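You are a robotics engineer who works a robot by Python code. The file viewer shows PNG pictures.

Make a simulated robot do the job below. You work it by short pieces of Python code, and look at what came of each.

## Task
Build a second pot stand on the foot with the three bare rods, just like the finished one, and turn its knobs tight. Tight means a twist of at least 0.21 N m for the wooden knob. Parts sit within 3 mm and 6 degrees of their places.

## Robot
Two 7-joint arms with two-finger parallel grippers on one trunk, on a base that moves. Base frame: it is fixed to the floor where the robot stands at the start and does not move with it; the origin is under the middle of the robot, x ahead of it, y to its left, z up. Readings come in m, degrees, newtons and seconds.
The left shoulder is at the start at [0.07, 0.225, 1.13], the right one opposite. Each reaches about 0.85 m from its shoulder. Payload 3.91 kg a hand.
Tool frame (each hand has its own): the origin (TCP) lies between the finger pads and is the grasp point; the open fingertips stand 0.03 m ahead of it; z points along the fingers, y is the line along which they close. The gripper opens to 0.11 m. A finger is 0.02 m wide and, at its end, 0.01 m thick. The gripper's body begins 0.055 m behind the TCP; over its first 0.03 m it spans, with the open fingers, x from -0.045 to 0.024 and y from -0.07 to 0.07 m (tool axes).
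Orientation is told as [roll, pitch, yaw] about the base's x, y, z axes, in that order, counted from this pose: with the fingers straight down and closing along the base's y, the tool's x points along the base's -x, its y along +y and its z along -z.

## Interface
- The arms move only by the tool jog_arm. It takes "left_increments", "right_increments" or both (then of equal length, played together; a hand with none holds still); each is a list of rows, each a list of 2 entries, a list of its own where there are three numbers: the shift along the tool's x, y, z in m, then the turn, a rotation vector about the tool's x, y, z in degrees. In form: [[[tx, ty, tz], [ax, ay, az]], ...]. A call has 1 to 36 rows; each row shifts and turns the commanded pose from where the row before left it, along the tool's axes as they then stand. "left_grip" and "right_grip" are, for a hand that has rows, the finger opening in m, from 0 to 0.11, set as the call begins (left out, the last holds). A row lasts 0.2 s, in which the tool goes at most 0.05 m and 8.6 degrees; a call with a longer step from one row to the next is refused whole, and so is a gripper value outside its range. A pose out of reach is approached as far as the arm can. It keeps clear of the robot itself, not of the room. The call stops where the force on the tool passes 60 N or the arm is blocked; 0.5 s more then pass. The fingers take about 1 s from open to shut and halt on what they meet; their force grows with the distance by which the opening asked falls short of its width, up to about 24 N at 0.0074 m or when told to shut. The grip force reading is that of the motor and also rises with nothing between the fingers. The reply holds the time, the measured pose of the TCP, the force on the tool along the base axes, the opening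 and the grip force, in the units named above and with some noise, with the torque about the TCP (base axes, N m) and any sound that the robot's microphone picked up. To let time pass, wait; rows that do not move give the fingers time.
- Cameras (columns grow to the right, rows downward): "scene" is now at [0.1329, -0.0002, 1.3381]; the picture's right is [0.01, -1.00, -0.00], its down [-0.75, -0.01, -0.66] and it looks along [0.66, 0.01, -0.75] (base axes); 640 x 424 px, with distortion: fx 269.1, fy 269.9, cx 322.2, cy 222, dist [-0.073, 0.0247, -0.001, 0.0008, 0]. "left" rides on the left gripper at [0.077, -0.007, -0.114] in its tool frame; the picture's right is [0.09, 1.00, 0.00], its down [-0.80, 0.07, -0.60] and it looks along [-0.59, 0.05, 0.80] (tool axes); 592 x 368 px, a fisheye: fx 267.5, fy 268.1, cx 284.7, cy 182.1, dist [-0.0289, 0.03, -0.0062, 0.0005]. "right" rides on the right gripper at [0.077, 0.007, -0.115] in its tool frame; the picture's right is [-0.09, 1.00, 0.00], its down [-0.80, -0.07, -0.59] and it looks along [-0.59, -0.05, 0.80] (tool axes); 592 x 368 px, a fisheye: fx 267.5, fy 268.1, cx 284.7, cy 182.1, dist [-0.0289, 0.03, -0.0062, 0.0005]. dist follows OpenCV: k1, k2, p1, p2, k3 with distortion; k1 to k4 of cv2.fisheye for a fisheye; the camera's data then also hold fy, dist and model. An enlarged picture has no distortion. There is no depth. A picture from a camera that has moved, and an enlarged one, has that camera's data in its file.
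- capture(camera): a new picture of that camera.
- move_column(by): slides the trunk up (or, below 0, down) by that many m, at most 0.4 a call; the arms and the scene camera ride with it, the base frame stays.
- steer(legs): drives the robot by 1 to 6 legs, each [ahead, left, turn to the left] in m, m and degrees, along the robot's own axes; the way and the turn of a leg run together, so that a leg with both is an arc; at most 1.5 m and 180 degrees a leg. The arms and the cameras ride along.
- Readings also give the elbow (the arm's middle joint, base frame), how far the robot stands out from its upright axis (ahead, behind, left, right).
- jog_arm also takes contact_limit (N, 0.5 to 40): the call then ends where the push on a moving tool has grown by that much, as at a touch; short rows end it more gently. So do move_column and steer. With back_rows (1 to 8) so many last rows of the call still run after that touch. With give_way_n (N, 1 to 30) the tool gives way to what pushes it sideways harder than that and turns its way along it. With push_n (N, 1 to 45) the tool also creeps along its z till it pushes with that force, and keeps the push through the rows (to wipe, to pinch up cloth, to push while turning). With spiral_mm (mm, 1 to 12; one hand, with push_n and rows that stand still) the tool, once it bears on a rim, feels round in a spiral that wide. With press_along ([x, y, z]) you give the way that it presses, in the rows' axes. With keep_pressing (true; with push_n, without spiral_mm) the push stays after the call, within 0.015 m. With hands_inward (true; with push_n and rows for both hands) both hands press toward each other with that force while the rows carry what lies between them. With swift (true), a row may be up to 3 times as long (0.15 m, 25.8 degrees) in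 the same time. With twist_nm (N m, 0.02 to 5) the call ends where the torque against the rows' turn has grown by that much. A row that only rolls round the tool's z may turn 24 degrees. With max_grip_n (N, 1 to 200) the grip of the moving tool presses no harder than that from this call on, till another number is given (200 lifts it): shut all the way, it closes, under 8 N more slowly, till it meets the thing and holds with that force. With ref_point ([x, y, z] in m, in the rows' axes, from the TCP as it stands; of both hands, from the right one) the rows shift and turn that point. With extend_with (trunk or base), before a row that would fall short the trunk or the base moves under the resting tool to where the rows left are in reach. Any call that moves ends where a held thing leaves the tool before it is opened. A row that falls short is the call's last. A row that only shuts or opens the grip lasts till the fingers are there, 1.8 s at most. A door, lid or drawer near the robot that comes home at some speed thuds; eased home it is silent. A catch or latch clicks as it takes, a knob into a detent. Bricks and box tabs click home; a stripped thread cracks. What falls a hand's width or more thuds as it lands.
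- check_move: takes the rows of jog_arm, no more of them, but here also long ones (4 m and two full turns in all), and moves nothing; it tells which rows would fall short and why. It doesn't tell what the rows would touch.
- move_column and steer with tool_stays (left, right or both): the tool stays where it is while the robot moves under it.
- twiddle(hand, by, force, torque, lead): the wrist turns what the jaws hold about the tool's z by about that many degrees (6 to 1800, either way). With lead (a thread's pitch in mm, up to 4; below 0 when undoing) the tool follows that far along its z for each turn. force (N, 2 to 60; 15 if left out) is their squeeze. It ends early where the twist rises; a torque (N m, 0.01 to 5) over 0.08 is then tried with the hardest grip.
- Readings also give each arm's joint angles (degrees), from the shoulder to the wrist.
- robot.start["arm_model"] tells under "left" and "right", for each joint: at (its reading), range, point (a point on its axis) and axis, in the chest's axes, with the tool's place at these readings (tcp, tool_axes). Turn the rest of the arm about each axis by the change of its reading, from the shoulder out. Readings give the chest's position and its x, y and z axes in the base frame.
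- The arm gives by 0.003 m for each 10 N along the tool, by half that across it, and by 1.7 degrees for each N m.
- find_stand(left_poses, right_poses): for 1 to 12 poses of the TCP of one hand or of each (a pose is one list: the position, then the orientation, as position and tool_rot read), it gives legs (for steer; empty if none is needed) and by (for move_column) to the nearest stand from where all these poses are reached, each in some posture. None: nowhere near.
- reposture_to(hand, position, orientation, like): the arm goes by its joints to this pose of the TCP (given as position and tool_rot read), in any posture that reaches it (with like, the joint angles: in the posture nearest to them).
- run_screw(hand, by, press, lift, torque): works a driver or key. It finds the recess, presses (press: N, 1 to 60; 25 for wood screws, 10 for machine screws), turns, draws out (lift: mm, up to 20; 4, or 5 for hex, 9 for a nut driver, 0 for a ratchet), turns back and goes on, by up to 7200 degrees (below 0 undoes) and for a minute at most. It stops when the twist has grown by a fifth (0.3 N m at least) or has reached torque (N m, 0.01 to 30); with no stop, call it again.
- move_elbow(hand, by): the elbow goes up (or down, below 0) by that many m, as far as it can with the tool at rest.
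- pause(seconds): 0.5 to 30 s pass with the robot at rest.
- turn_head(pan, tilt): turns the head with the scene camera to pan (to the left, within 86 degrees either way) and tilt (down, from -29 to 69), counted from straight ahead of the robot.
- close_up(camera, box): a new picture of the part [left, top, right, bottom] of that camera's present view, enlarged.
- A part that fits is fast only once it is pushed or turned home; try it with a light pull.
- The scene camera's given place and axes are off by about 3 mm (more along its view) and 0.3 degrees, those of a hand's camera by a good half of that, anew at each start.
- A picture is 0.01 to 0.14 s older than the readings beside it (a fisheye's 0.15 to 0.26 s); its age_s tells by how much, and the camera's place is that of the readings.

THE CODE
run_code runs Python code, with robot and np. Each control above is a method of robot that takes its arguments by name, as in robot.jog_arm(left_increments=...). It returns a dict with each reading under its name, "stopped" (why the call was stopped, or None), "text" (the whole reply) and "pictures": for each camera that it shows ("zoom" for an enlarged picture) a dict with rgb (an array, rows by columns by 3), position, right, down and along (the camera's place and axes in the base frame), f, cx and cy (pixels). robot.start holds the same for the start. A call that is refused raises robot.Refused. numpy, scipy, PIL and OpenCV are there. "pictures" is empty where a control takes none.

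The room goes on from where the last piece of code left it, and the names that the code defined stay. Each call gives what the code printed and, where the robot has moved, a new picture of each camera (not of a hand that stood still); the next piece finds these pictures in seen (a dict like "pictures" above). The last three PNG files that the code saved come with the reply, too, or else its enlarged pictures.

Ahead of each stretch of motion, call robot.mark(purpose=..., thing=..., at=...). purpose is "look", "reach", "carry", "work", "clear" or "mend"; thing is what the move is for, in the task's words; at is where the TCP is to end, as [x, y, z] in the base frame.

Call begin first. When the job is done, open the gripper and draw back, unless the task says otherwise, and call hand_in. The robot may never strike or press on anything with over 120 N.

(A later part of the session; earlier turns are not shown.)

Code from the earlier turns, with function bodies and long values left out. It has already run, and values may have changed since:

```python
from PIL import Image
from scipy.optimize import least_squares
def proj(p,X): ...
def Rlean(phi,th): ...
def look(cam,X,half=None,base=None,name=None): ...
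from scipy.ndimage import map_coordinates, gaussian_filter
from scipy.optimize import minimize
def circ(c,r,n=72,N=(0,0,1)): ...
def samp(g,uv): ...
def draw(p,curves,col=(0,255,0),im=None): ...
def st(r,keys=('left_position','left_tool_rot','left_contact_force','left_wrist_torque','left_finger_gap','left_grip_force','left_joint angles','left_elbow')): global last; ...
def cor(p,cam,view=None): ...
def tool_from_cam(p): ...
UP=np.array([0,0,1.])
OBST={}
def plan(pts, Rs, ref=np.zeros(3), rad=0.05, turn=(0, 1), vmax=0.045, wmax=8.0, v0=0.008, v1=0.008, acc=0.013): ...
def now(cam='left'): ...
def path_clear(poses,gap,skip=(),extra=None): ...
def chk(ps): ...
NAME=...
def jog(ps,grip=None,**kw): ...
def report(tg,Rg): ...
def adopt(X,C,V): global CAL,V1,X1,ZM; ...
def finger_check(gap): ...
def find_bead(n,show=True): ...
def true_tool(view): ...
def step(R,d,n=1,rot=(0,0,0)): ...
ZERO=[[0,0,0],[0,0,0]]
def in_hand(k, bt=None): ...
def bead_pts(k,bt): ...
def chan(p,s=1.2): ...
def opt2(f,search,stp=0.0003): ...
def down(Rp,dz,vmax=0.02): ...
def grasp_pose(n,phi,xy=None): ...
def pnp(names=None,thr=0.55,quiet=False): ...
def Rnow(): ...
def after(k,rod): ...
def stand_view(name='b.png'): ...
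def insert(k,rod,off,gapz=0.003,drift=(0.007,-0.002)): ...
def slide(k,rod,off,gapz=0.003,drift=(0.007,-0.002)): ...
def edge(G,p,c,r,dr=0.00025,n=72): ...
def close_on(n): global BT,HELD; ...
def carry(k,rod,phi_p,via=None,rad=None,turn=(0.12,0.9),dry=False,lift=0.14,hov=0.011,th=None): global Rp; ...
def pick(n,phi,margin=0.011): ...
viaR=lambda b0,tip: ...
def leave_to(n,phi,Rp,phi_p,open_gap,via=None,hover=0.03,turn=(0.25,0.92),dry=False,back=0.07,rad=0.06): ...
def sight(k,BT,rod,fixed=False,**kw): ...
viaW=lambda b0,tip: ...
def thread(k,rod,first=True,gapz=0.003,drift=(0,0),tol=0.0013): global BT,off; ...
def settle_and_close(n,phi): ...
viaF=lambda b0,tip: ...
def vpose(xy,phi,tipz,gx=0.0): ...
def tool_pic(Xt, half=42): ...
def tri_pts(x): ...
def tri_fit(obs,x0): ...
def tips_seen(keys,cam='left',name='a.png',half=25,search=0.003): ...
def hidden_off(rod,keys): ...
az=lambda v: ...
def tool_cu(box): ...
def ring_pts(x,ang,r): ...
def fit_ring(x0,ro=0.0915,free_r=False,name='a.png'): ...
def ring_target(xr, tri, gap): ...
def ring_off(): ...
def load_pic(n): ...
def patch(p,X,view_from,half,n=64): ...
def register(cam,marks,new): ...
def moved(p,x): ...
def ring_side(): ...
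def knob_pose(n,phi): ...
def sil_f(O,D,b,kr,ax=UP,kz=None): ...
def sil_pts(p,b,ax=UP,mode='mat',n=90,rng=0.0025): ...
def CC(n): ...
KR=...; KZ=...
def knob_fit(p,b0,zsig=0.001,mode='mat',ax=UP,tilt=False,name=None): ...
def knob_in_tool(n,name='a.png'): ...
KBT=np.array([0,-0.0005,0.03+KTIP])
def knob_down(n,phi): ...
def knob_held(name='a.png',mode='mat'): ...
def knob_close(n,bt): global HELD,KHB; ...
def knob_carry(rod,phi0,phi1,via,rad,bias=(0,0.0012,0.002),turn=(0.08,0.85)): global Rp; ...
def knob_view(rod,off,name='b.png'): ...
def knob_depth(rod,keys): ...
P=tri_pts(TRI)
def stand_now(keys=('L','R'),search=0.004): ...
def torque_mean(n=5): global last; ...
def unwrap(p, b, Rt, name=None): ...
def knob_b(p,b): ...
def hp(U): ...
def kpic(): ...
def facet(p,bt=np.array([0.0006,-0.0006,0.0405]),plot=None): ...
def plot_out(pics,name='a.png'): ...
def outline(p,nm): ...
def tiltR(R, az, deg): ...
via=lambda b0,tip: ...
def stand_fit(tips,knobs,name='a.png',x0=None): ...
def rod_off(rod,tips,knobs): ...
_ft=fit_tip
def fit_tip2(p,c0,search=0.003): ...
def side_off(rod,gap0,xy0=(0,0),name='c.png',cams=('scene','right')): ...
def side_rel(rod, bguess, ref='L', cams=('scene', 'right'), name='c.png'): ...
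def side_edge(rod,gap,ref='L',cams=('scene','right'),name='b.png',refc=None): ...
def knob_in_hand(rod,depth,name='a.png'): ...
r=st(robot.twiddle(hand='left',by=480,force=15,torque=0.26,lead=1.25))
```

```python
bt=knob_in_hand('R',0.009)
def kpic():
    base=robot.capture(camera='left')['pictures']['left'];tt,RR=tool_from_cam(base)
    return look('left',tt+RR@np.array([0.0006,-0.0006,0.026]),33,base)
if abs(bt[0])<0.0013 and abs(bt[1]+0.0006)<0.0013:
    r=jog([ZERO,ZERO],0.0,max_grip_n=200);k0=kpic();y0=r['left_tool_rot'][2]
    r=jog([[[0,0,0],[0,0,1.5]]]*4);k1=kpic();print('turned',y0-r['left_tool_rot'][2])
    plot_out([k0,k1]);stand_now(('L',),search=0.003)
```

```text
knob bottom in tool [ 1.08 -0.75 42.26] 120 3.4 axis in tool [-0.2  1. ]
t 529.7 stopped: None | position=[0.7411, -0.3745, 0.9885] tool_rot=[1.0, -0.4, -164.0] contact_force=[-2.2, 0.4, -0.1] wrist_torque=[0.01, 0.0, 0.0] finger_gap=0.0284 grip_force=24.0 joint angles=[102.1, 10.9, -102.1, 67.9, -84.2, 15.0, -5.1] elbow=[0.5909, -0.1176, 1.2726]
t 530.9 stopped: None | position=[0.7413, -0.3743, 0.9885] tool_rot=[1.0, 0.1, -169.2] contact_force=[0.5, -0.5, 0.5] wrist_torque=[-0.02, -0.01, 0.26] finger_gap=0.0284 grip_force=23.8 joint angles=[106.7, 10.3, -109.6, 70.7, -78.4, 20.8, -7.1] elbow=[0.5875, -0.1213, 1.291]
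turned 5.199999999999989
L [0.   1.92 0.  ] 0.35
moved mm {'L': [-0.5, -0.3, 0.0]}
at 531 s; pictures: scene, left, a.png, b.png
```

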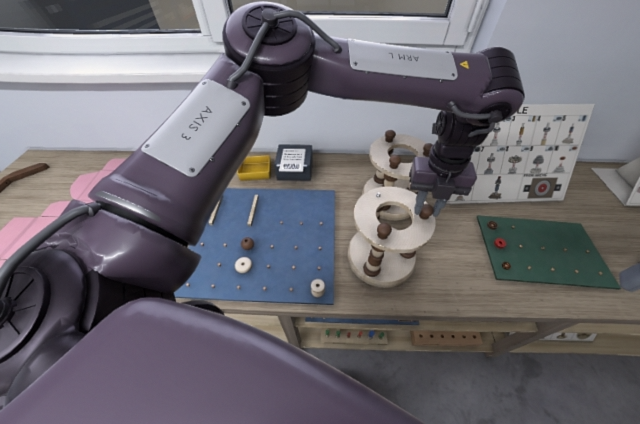

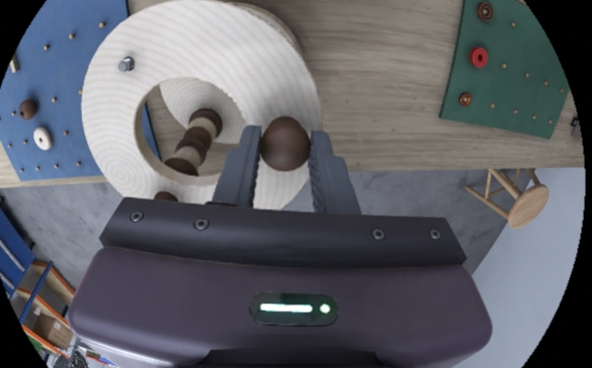

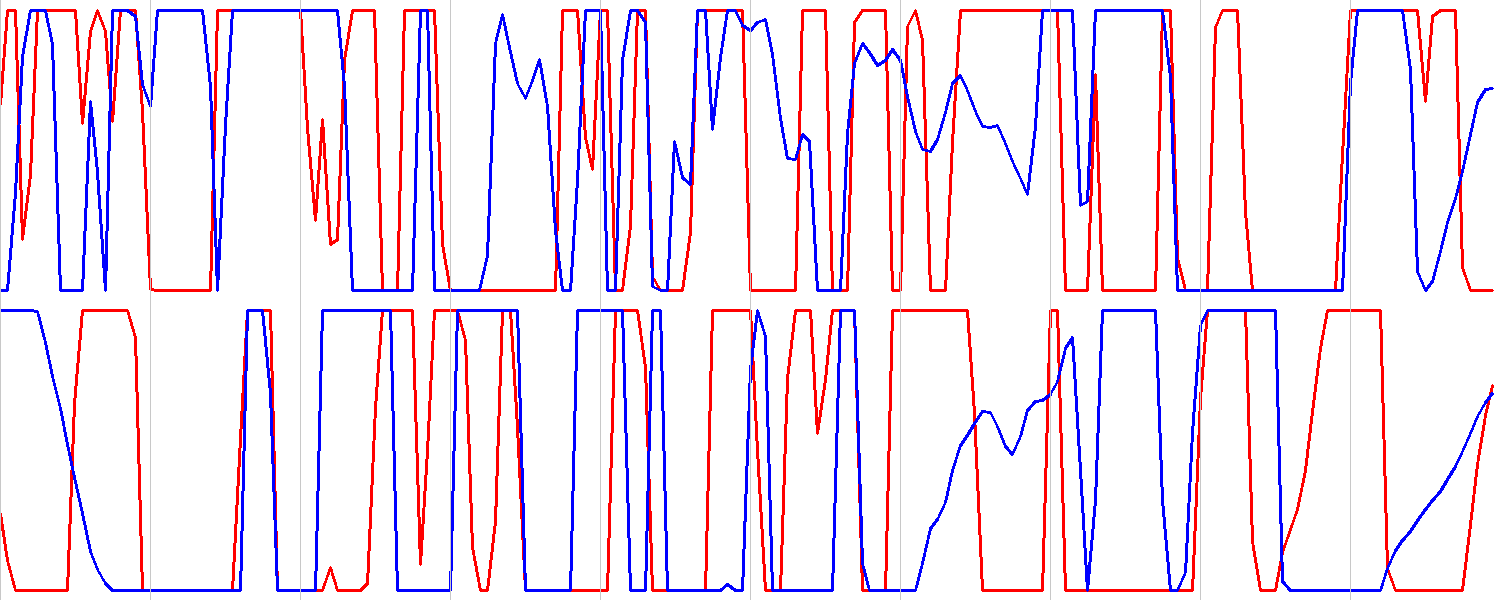

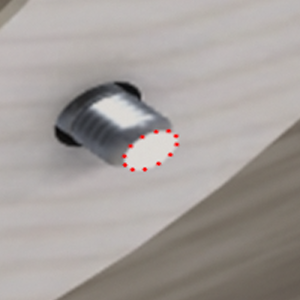

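```python
def outline(p,nm):
    g=gaussian_filter(p['rgb'].astype(float).mean(2)**0.6,1.0);s=592/888
    c,r0,a0,a1={'stem':((462*s,340*s),215*s,-150,-50),'head':((460*s,520*s),313*s,55,155)}[nm];c=np.array(c)
    A=np.radians(np.arange(a0,a1,0.5));U=np.c_[np.cos(A),np.sin(A)]
    sc=lambda d:np.mean(samp(g,c+d+U*(r0+5))-samp(g,c+d+U*(r0-5)))
    c=c+np.array(max((sc(np.array([u,v])),u,v) for u in range(-20,21,2) for v in range(-40,41,2))[1:])
    rr=np.linspace(-14,14,141)+r0;E=[]
    for a in A:
        v=samp(g,c+np.outer(rr,[np.cos(a),np.sin(a)]));d=gaussian_filter(np.gradient(v),2);i=np.clip(d.argmax(),1,len(d)-2)
        E.append(rr[i]+(rr[1]-rr[0])*0.5*(d[i-1]-d[i+1])/(d[i-1]-2*d[i]+d[i+1]-1e-12))
    E=np.array(E);E=E-np.polyval(np.polyfit(A,E,3),A);return np.degrees(A),(gaussian_filter(E,1)-gaussian_filter(E,14,mode='nearest'))*1.2e-4
plot_out([k0,k1])
Image.fromarray(np.clip(np.hstack([k0['rgb'],k1['rgb']]).astype(float)*1.4,0,255).astype(np.uint8)).resize((1776,888)).save('b.png')
```

```text
at 531 s; pictures: a.png, b.png
```

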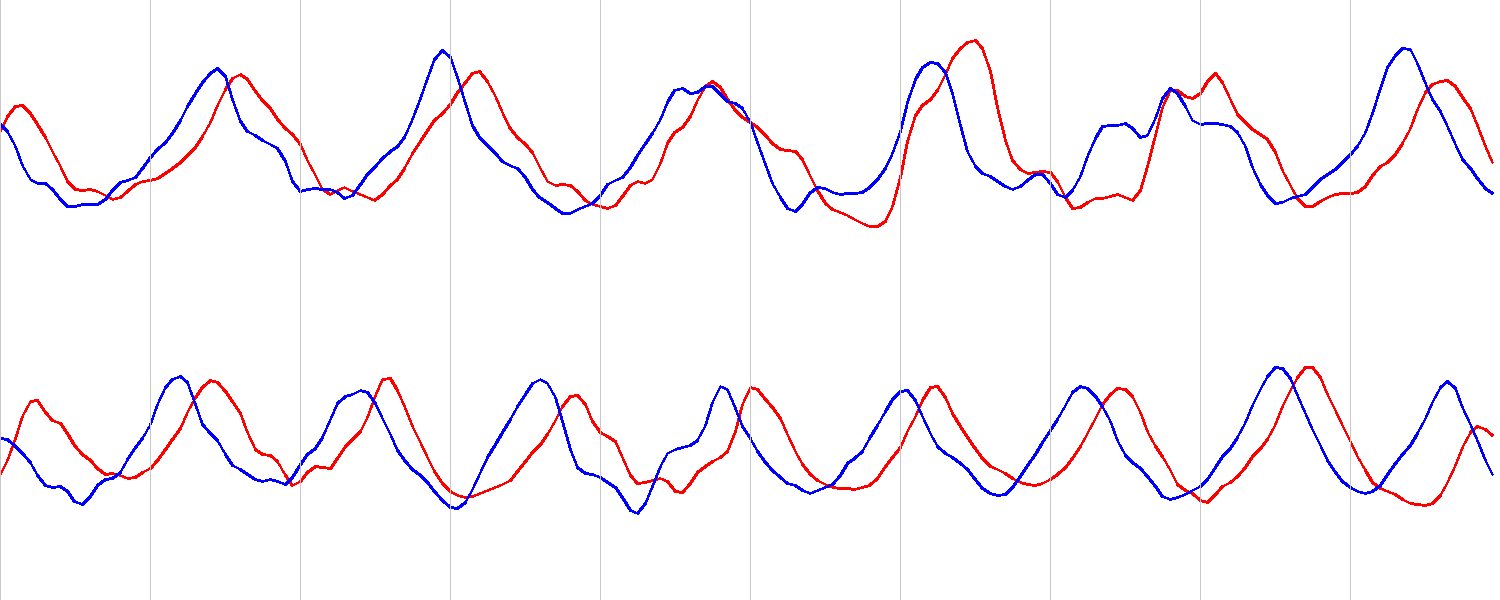

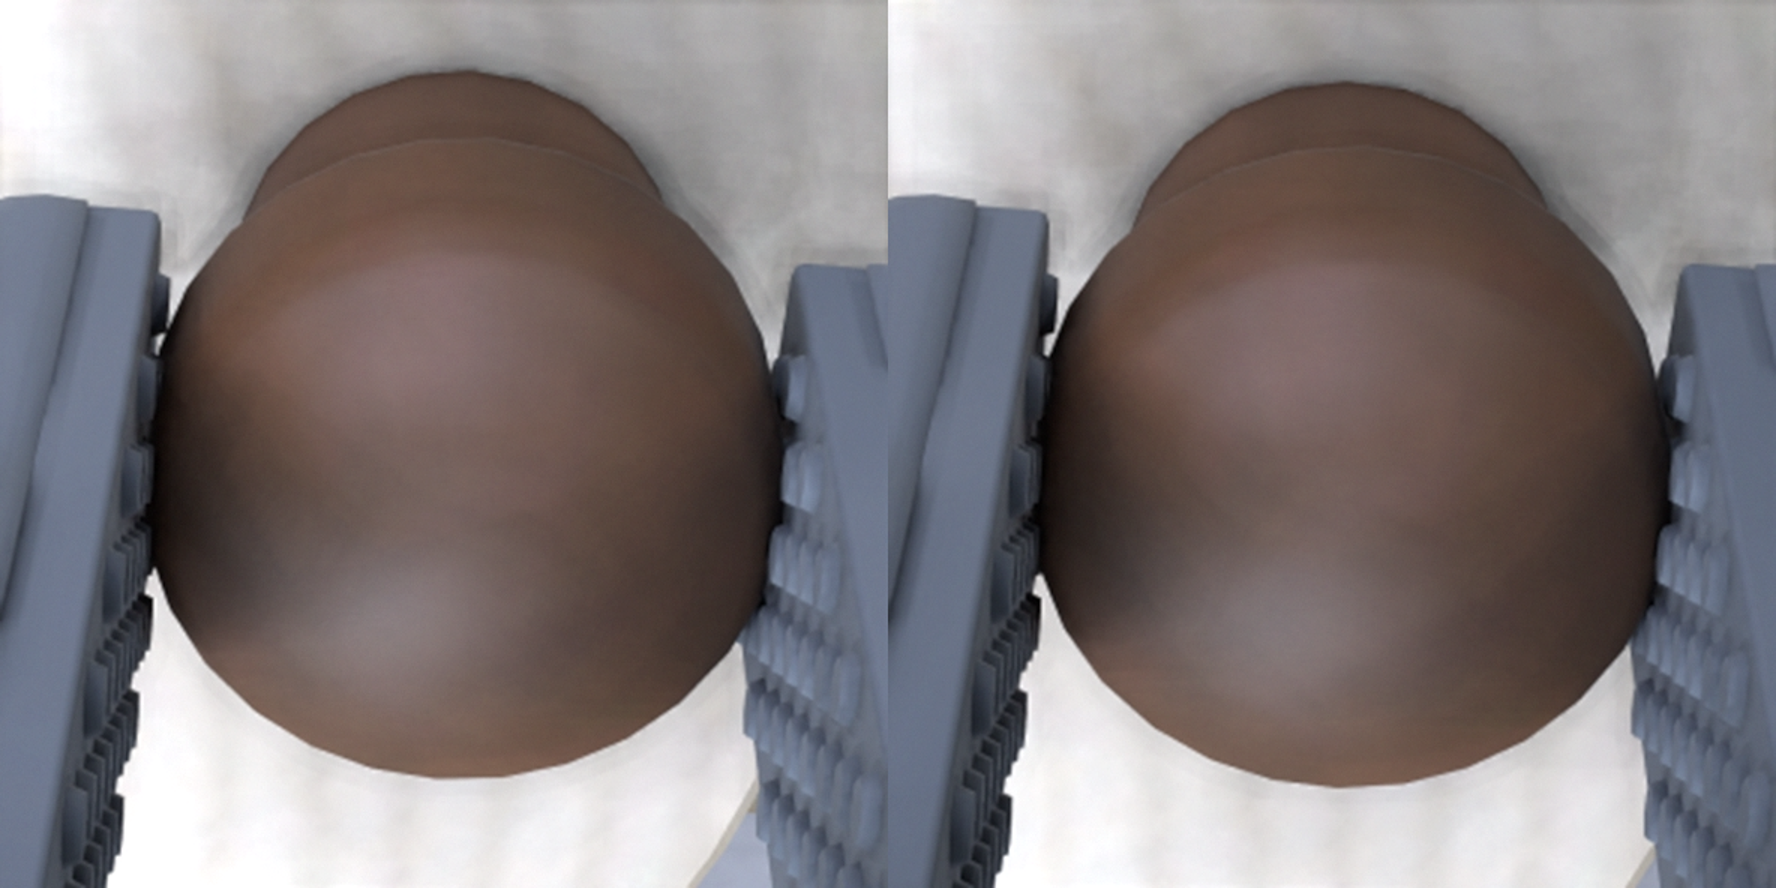

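```python
y0=r['left_tool_rot'][2]
r=jog([[[0,0,0],[0,0,2.0]]]*5);k2=kpic();print('turned',y0-r['left_tool_rot'][2])
torque_mean(2)
plot_out([k0,k1,k2]);stand_now(('L',),search=0.003)
```

```text
t 532.3 stopped: None | position=[0.7414, -0.3743, 0.9883] tool_rot=[1.2, 0.3, -179.4] contact_force=[0.3, -0.4, 3.0] wrist_torque=[-0.01, -0.03, 0.33] finger_gap=0.0284 grip_force=23.8 joint angles=[111.7, 8.8, -117.8, 73.0, -71.5, 27.3, -13.3] elbow=[0.5787, -0.1241, 1.3119]
turned 10.200000000000017
torque z [0.24, 0.16] mean [ 0.045 -0.04   0.2  ] F [ 1.56 -0.87  2.17] [0.7414, -0.3742, 0.9883] [1.3, 0.3, -179.5] [0.5049, -0.6031, 1.1977]
L [-0.77  1.39  0.  ] 0.35
moved mm {'L': [-1.3, -0.8, 0.0]}
at 533 s; pictures: scene, left, a.png, b.png
```

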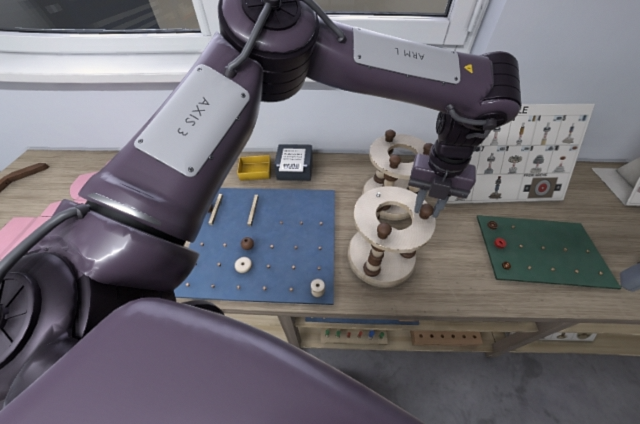

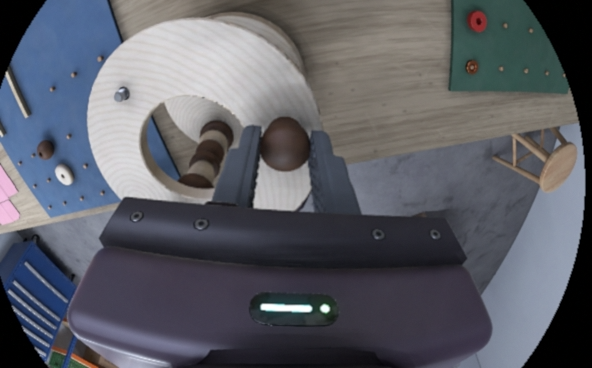

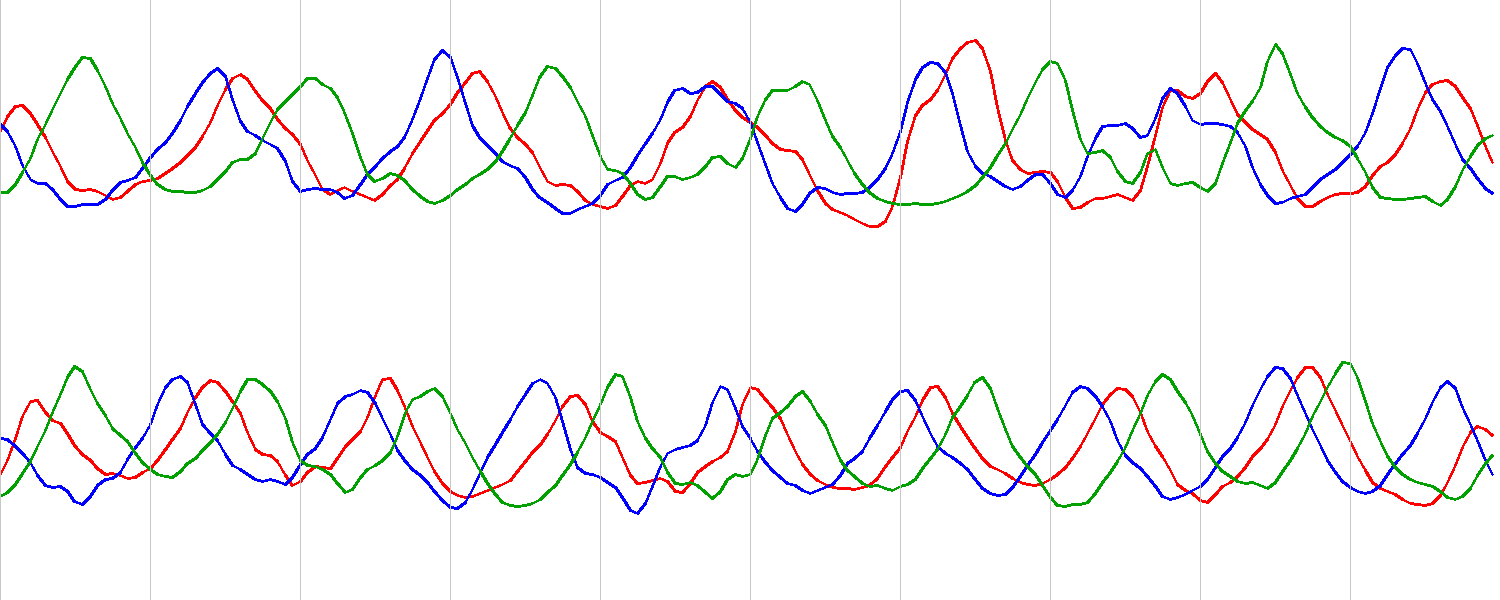

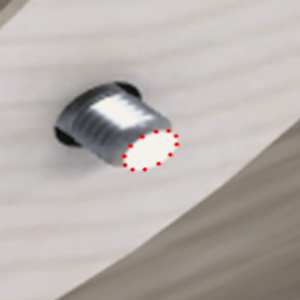

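```python
OBST['knobR']=(P['R'][0],P['R'][1],0.015,0.980)
t,R=Rnow()
robot.mark(purpose='clear',thing=NAME['k'],at=(t+[0,0,0.04]).round(4).tolist())
r=jog([ZERO],0.042);HELD=None
assert r['left_finger_gap']>0.038
t,R=Rnow();tg,Rg=knob_pose('kA',105);hov=tg+[0,0,0.032]
for v1,v2 in (([0.72,-0.17,1.03],[0.71,0.05,0.93]),([0.73,-0.17,1.02],[0.72,0.0,0.90])):
    ps=plan([t,t+[0,0,0.044],np.array(v1),np.array(v2),hov+[0,0,0.03],hov],[R,Rlean(143,0),Rg],rad=[(0.012,0.04),0.07,0.08,(0.06,0.022)],turn=(0.1,0.85),v0=0.005,v1=0.005,acc=0.011,vmax=0.045)
    c=chk(ps);print(len(ps),path_clear(ps,0.042),c)
    if c.startswith('every'): break
assert c.startswith('every')
robot.mark(purpose='reach',thing=NAME['k'],at=tg.round(4).tolist())
r=jog(ps+[ps[-1]]*2);report(*ps[-1])
bt,RR=knob_in_tool('kA')
```

```text
t 534.3 stopped: None | position=[0.7416, -0.3741, 0.988] tool_rot=[1.2, 0.3, -179.5] contact_force=[0.2, -0.1, -0.5] wrist_torque=[-0.01, -0.02, 0.01] finger_gap=0.0425 grip_force=0.1 joint angles=[111.6, 8.6, -117.8, 72.9, -71.5, 27.3, -13.6] elbow=[0.5782, -0.1253, 1.317]
20 4kno 5kno 18kno 24kno 48kno 51kno 50new 55new 84new 121new 148xb 119xb 103xb 98xb 87kA 59kA 42kA 26kA 16kA every row is in reach
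t 539.4 stopped: None | position=[0.7024, 0.2367, 0.8431] tool_rot=[-0.1, 0.3, 105.0] contact_force=[0.7, 0.0, 0.0] wrist_torque=[0.0, 0.05, 0.0] finger_gap=0.0425 grip_force=0.1 joint angles=[99.1, 78.0, -125.6, 63.4, -66.3, 13.6, -165.1] elbow=[0.4357, 0.1742, 1.213]
cam-pose err mm [ 1.98 -1.06  0.08] deg [-0.39 -0.05 -0.07] | reading err [ 4.09 -1.69 -0.41] [-0.26 -0.17  0.  ]
knob bottom in tool [ 1.4   2.53 72.59] 87 3.0
at 539 s; pictures: scene, left, a.png
```

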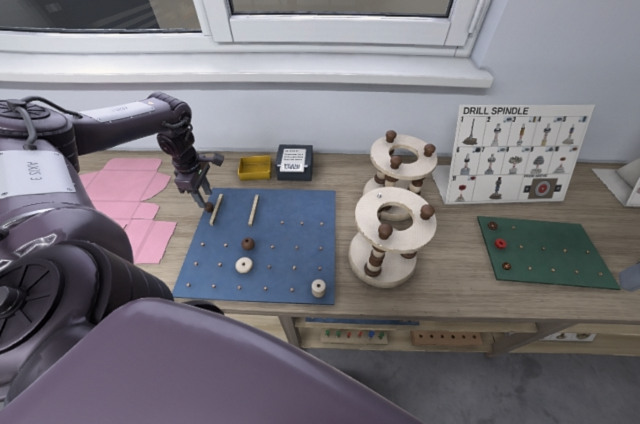

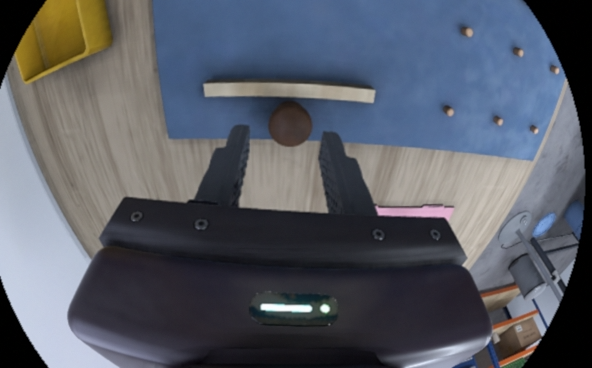

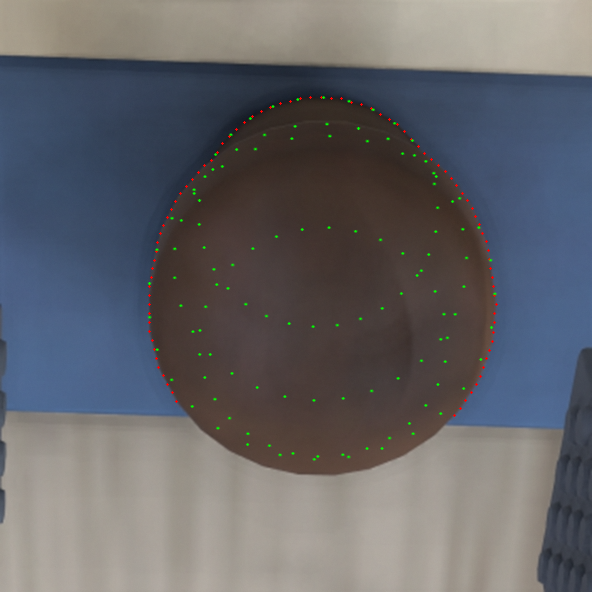

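```python
t,R=Rnow();Rg=Rlean(105,0);d=R@(bt-KBT);d[:2]*=0.8;tg=t+d
ps=plan([t,tg+[0,0,0.6*(t[2]-tg[2])],tg],[R,Rg],rad=0.008,turn=(0,0.5),vmax=0.005,v0=0.005,v1=0.003);print(path_clear(ps,0.04))
r=jog(ps+[ps[-1]]*2,0.040,contact_limit=3);bt=knob_in_tool('kA')[0]
```

```text
11kA 8kA 5kA 4kA 4kA 4kA 4kA
t 541.4 stopped: None | position=[0.6992, 0.236, 0.8099] tool_rot=[0.2, -0.2, 104.8] contact_force=[0.2, -0.6, 0.0] wrist_torque=[0.05, -0.03, 0.0] finger_gap=0.0404 grip_force=0.1 joint angles=[93.3, 75.9, -126.2, 62.4, -60.5, 15.3, -162.6] elbow=[0.446, 0.1714, 1.2057]
knob bottom in tool [-0.35 -1.69 42.07] 80 2.2
at 541 s; pictures: scene, left, a.png
```

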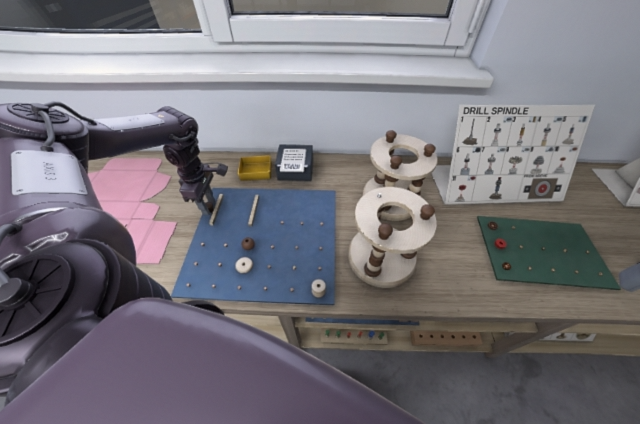

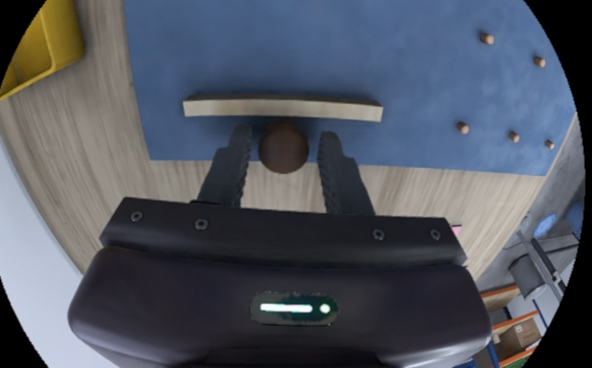

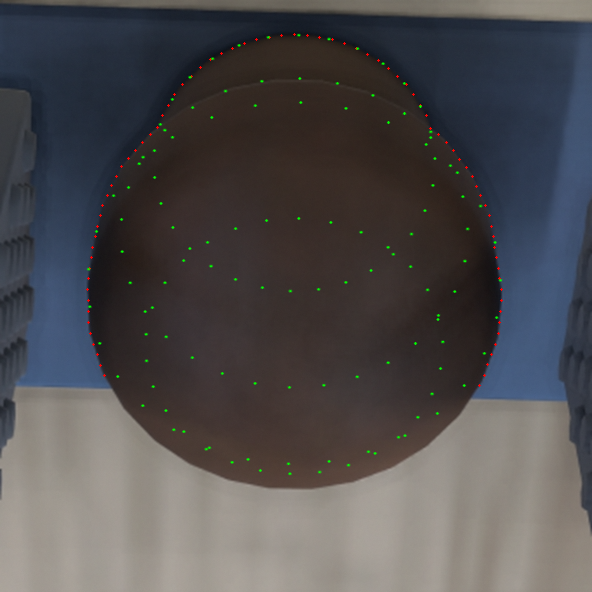

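```python
KHB=bt.copy();KHB[1]=-0.0007
r=jog([[[0,-0.0005,0],[0,0,0]],ZERO,ZERO,ZERO],0.0);HELD=NAME['k'];OBST.pop('kA',None);bh,ah=knob_held()
```

```text
t 542.7 stopped: None | position=[0.7004, 0.235, 0.8101] tool_rot=[0.2, -0.2, 104.8] contact_force=[-0.1, 0.3, 0.5] wrist_torque=[-0.01, 0.02, 0.01] finger_gap=0.0285 grip_force=23.5 joint angles=[93.3, 75.8, -126.2, 62.1, -60.7, 15.4, -162.7] elbow=[0.445, 0.168, 1.205]
held [-0.77 -0.93 42.83] axis deg [-0.18  0.35] 78 11.4
at 543 s; pictures: scene, left, a.png
```

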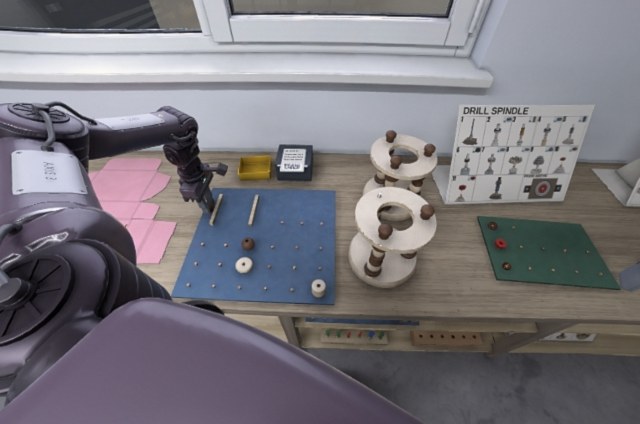

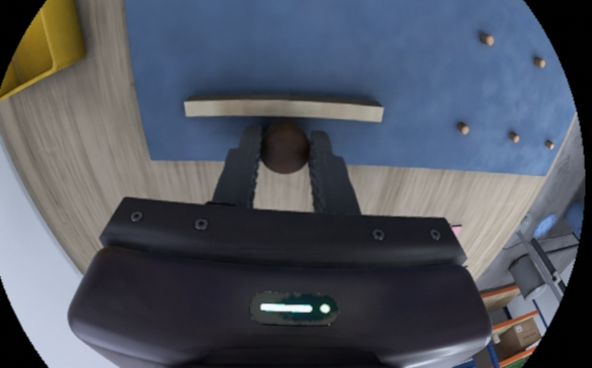

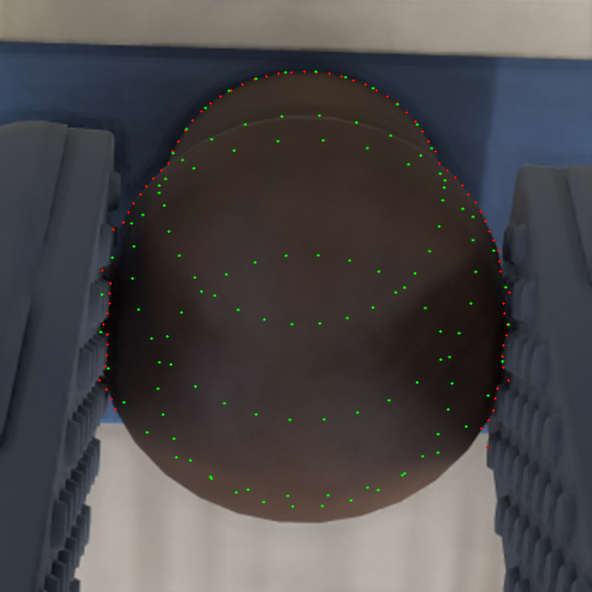

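```python
BT=np.array([-0.0006,-0.0008,0.0424])
def edge_fit(cam,base,b):
    p=cor(look(cam,b,16,base),cam);o_=np.array(p['position']);g=gaussian_filter(np.log(p['rgb'].astype(float)[...,2]+10),1.0)
    az=np.arctan2(*(o_-b)[[1,0]]);aa=az+np.radians(np.linspace(-88,88,60));U=np.c_[np.cos(aa),np.sin(aa),0*aa]
    def sc(x):
        q=b+[x[0],x[1],0];d=samp(g,proj(p,q+U*0.0115))-samp(g,proj(p,q+U*0.0109));return -np.mean(np.sign(d)*np.sqrt(abs(d)))
    s=np.arange(-0.004,0.0041,0.0003);x0=np.array(min((sc([u,v]),u,v) for u in s for v in s)[1:])
    x=minimize(sc,x0,method='Nelder-Mead',options=dict(initial_simplex=np.r_[[x0],x0+0.0002*np.eye(2)],xatol=1e-5)).x;return b+[x[0],x[1],0],-sc(x)
ANCH={}
for cam in ('scene','right'):
    base=robot.capture(camera=cam)['pictures'][cam];pr=cor(look(cam,P['L'],14,base),cam);c,s=_ft(pr,P['L']+[0,0.001,0],0.003)
    ANCH[cam]={}
    for k in 'FR':
        b,s2=edge_fit(cam,base,P[k]-[0,0,0.009]);ANCH[cam][k]=c-b;print(cam,k,((c-P['L'])*1000).round(2),round(s,2),((b-P[k])*1000).round(2),round(s2,2))
def refL(cam,base):
    out=[]
    for k in 'FR':
        b,s=edge_fit(cam,base,P[k]-[0,0,0.009]);out.append((s,b+ANCH[cam][k]))
    print('  anchors',[(round(s,2),((q-P['L'])*1000).round(2).tolist()) for s,q in out]);return np.mean([q for s,q in out if s>0.5],0)
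via=lambda b0,tip:[b0+[0,0,0.05],np.array([0.72,0.02,0.87]),np.array([0.75,-0.15,0.985])]
ps=knob_carry('L',105,205,via,[(0.022,0.05),0.08,0.045],bias=(-0.0008,0.0008,0.0),turn=(0.12,0.85))
```

```text
scene F [-0.36  0.46  0.  ] 0.37 [-0.29  1.07 -9.  ] 0.84
scene R [-0.36  0.46  0.  ] 0.37 [-0.68  0.66 -9.  ] 0.81
right F [-2.05  0.38  0.  ] 0.33 [-1.88  0.85 -9.  ] 0.84
right R [-2.05  0.38  0.  ] 0.33 [-2.36  0.8  -9.  ] 0.8
21 5bar 14bar 34bar 50bar 69bar 69bar 76bar 86bar 103xb 118xb 125peg 119new 113new 93new 72new 54new 42new 31L 22L 14L
every row is in reach
t 547.9 stopped: None | position=[0.7673, -0.263, 1.0054] tool_rot=[-0.3, 0.1, -155.0] contact_force=[-0.1, -0.1, -0.4] wrist_torque=[0.04, 0.02, -0.02] finger_gap=0.0285 grip_force=24.0 joint angles=[115.8, 23.3, -121.2, 80.0, -74.2, 26.5, 1.1] elbow=[0.5724, -0.0502, 1.3276]
cam-pose err mm [-1.5   0.14 -2.44] deg [ 0.29  0.05 -0.1 ] | reading err [-0.31 -0.17 -3.6 ] [0.31 0.04 0.  ]
at 548 s; pictures: scene, left, 1592_zoom.png, 1593_zoom.png, 1594_zoom.png
```

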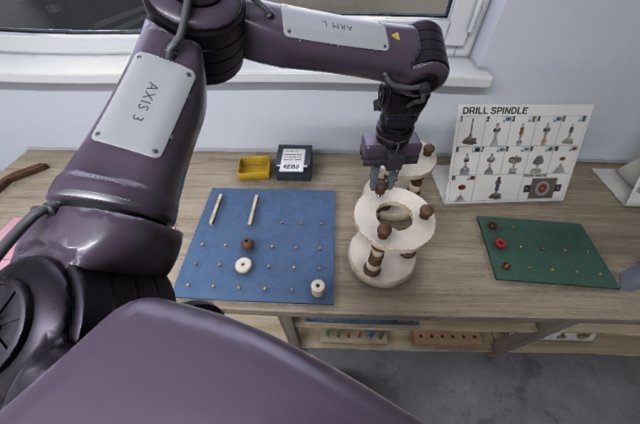

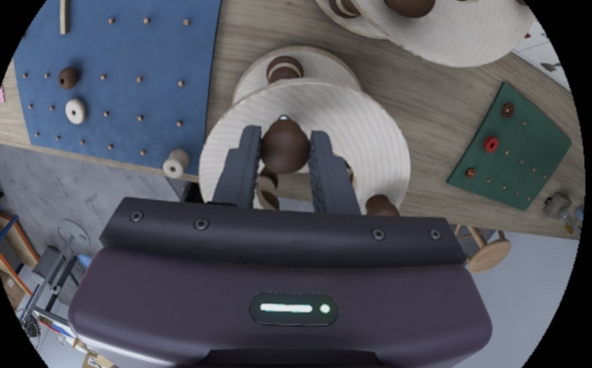

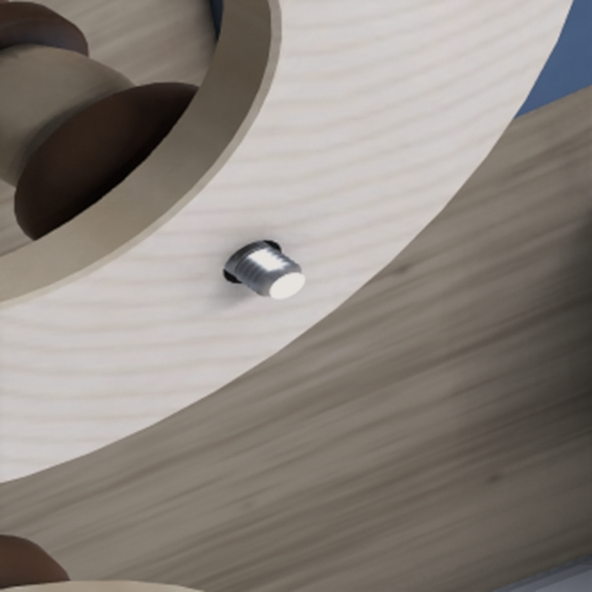

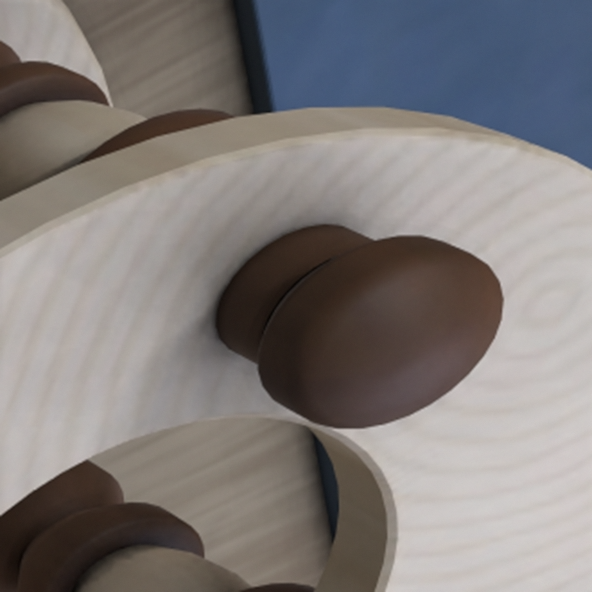

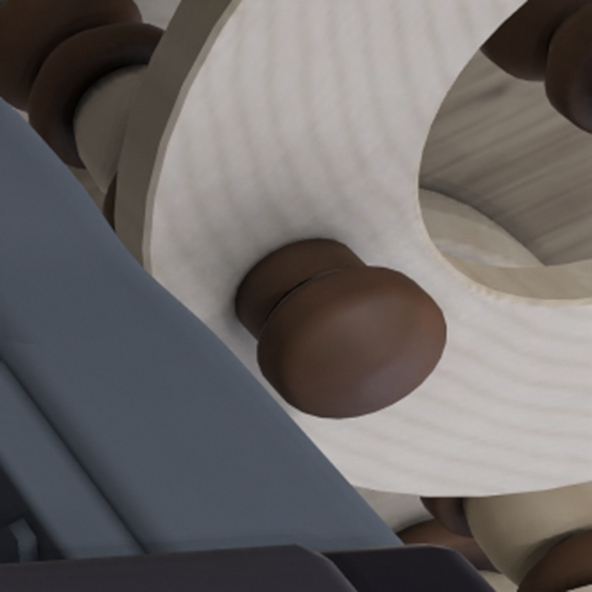

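```python
bh,ah=knob_held('a.png','any')
so=side_edge('L',0.010,refc=refL)
```

```text
held [-0.7  -0.91 42.84] axis deg [-0.26  0.33] 94 15.8
  anchors [(np.float64(0.83), [-0.4, 0.48, 0.0]), (np.float64(0.81), [-0.38, 0.49, 0.0])]
scene off at this gap [  3.71   1.03 -10.  ] lateral 0.84 dir [ 0.71  0.04 -0.7 ] 0.16
  anchors [(np.float64(0.8), [-0.47, 0.49, 0.0]), (np.float64(0.79), [-0.36, 0.36, 0.0])]
right off at this gap [  2.52   2.76 -10.  ] lateral 0.29 dir [ 0.58  0.54 -0.61] 0.06
side off [ 0.75  0.87 -7.61] res [0.53]
at 548 s; pictures: a.png, b.png
```

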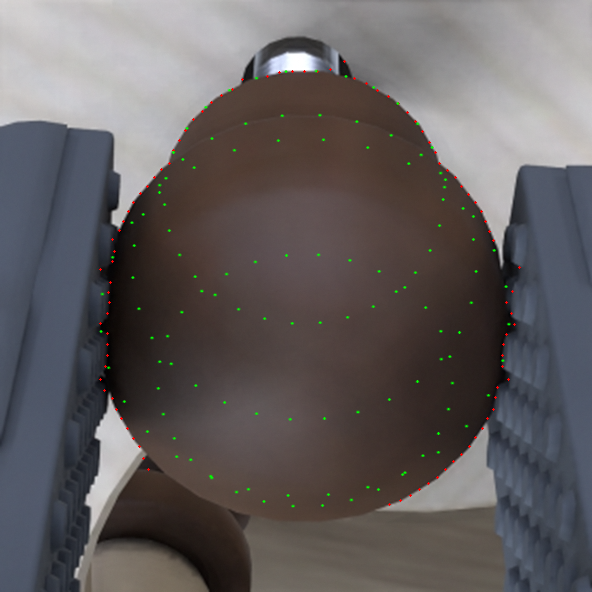

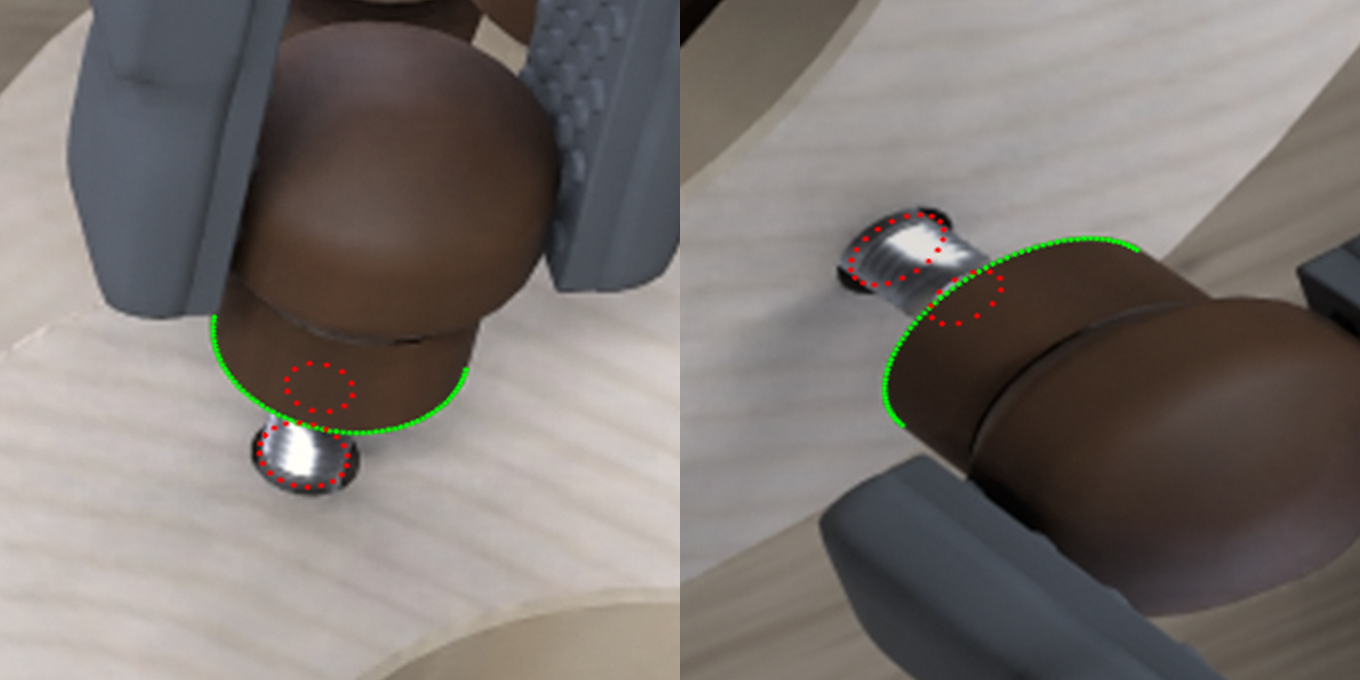

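```python
t,R=Rnow()
r=jog(step(R,[0.0013,0.0007,-0.0045],2)+[ZERO,ZERO])
so=side_edge('L',0.004,refc=refL);print(now()[0])
```

```text
t 548.8 stopped: None | position=[0.7682, -0.2617, 1.0012] tool_rot=[-0.3, 0.1, -155.0] contact_force=[0.1, 0.6, -0.3] wrist_torque=[0.03, 0.03, -0.04] finger_gap=0.0285 grip_force=24.4 joint angles=[115.2, 23.3, -121.4, 79.6, -73.8, 26.2, 0.8] elbow=[0.5725, -0.0475, 1.3213]
  anchors [(np.float64(0.83), [-0.37, 0.46, 0.0]), (np.float64(0.81), [-0.33, 0.49, 0.0])]
scene off at this gap [-0.09 -0.61 -4.  ] lateral -0.6 dir [ 0.71  0.04 -0.7 ] 0.46
  anchors [(np.float64(0.8), [-0.62, 0.68, 0.0]), (np.float64(0.8), [-0.5, 0.52, 0.0])]
right off at this gap [-0.78 -0.81 -4.  ] lateral -0.06 dir [ 0.58  0.54 -0.61] 0.33
side off [-0.43 -0.63 -4.01] res [0.35]
[ 0.7693 -0.2627  1.0021]
at 549 s; pictures: scene, left, b.png
```

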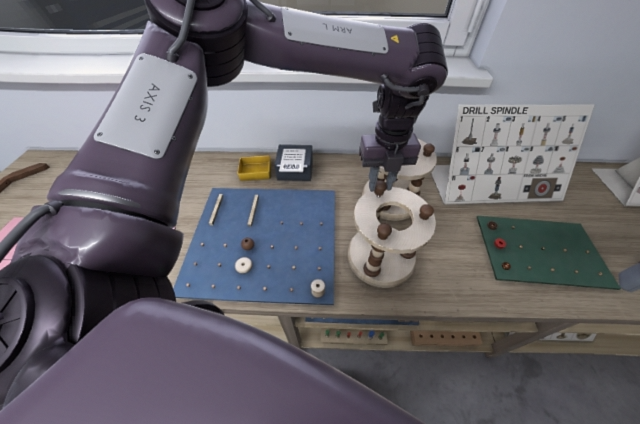

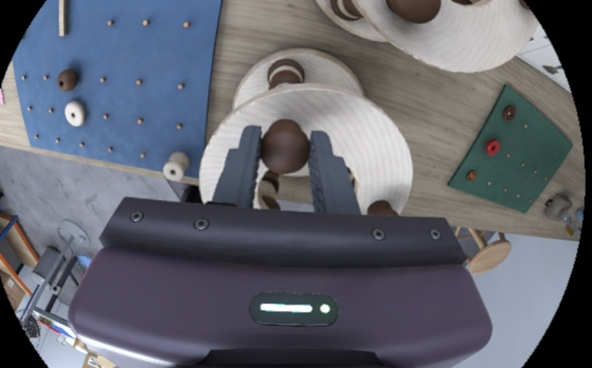

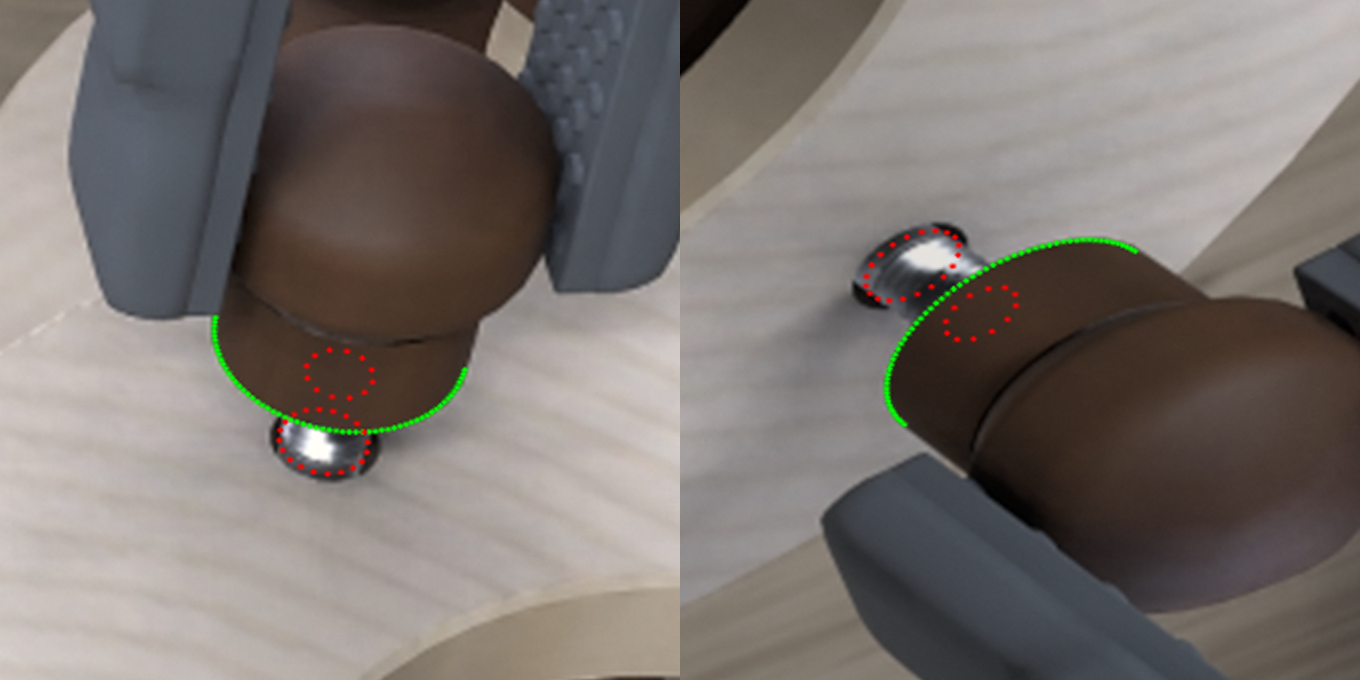

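```python
t,R=Rnow()
rows=step(R,[0,-0.0004,-0.0015],1)+step(R,[0,0,-0.008],8)
r=jog(rows,contact_limit=3)
so=side_edge('L',-0.004,refc=refL)
```

```text
t 550.7 stopped: stopped in row 7 (left hand): the force on the tool changed by as much as was asked; the commanded pose now lies on the row's line, as far along as the tool got | position=[0.7693, -0.2629, 0.9971] tool_rot=[-0.3, 0.1, -155.0] contact_force=[-0.2, 0.4, -0.1] wrist_torque=[0.01, 0.02, 0.0] finger_gap=0.0285 grip_force=23.5 joint angles=[114.6, 23.2, -121.5, 79.4, -73.5, 25.8, 0.9] elbow=[0.5752, -0.0456, 1.3208]
  anchors [(np.float64(0.82), [-0.32, 0.47, 0.0]), (np.float64(0.81), [-0.28, 0.47, 0.0])]
scene off at this gap [-3.32  0.24  4.  ] lateral 0.42 dir [ 0.71  0.04 -0.71] 0.17
  anchors [(np.float64(0.8), [-0.67, 0.71, 0.0]), (np.float64(0.79), [-0.53, 0.55, 0.0])]
right off at this gap [-3.12 -1.66  4.  ] lateral 0.92 dir [ 0.57  0.54 -0.62] 0.14
side off [-0.96  0.37  1.66] res [0.03]
at 551 s; pictures: scene, left, b.png
```

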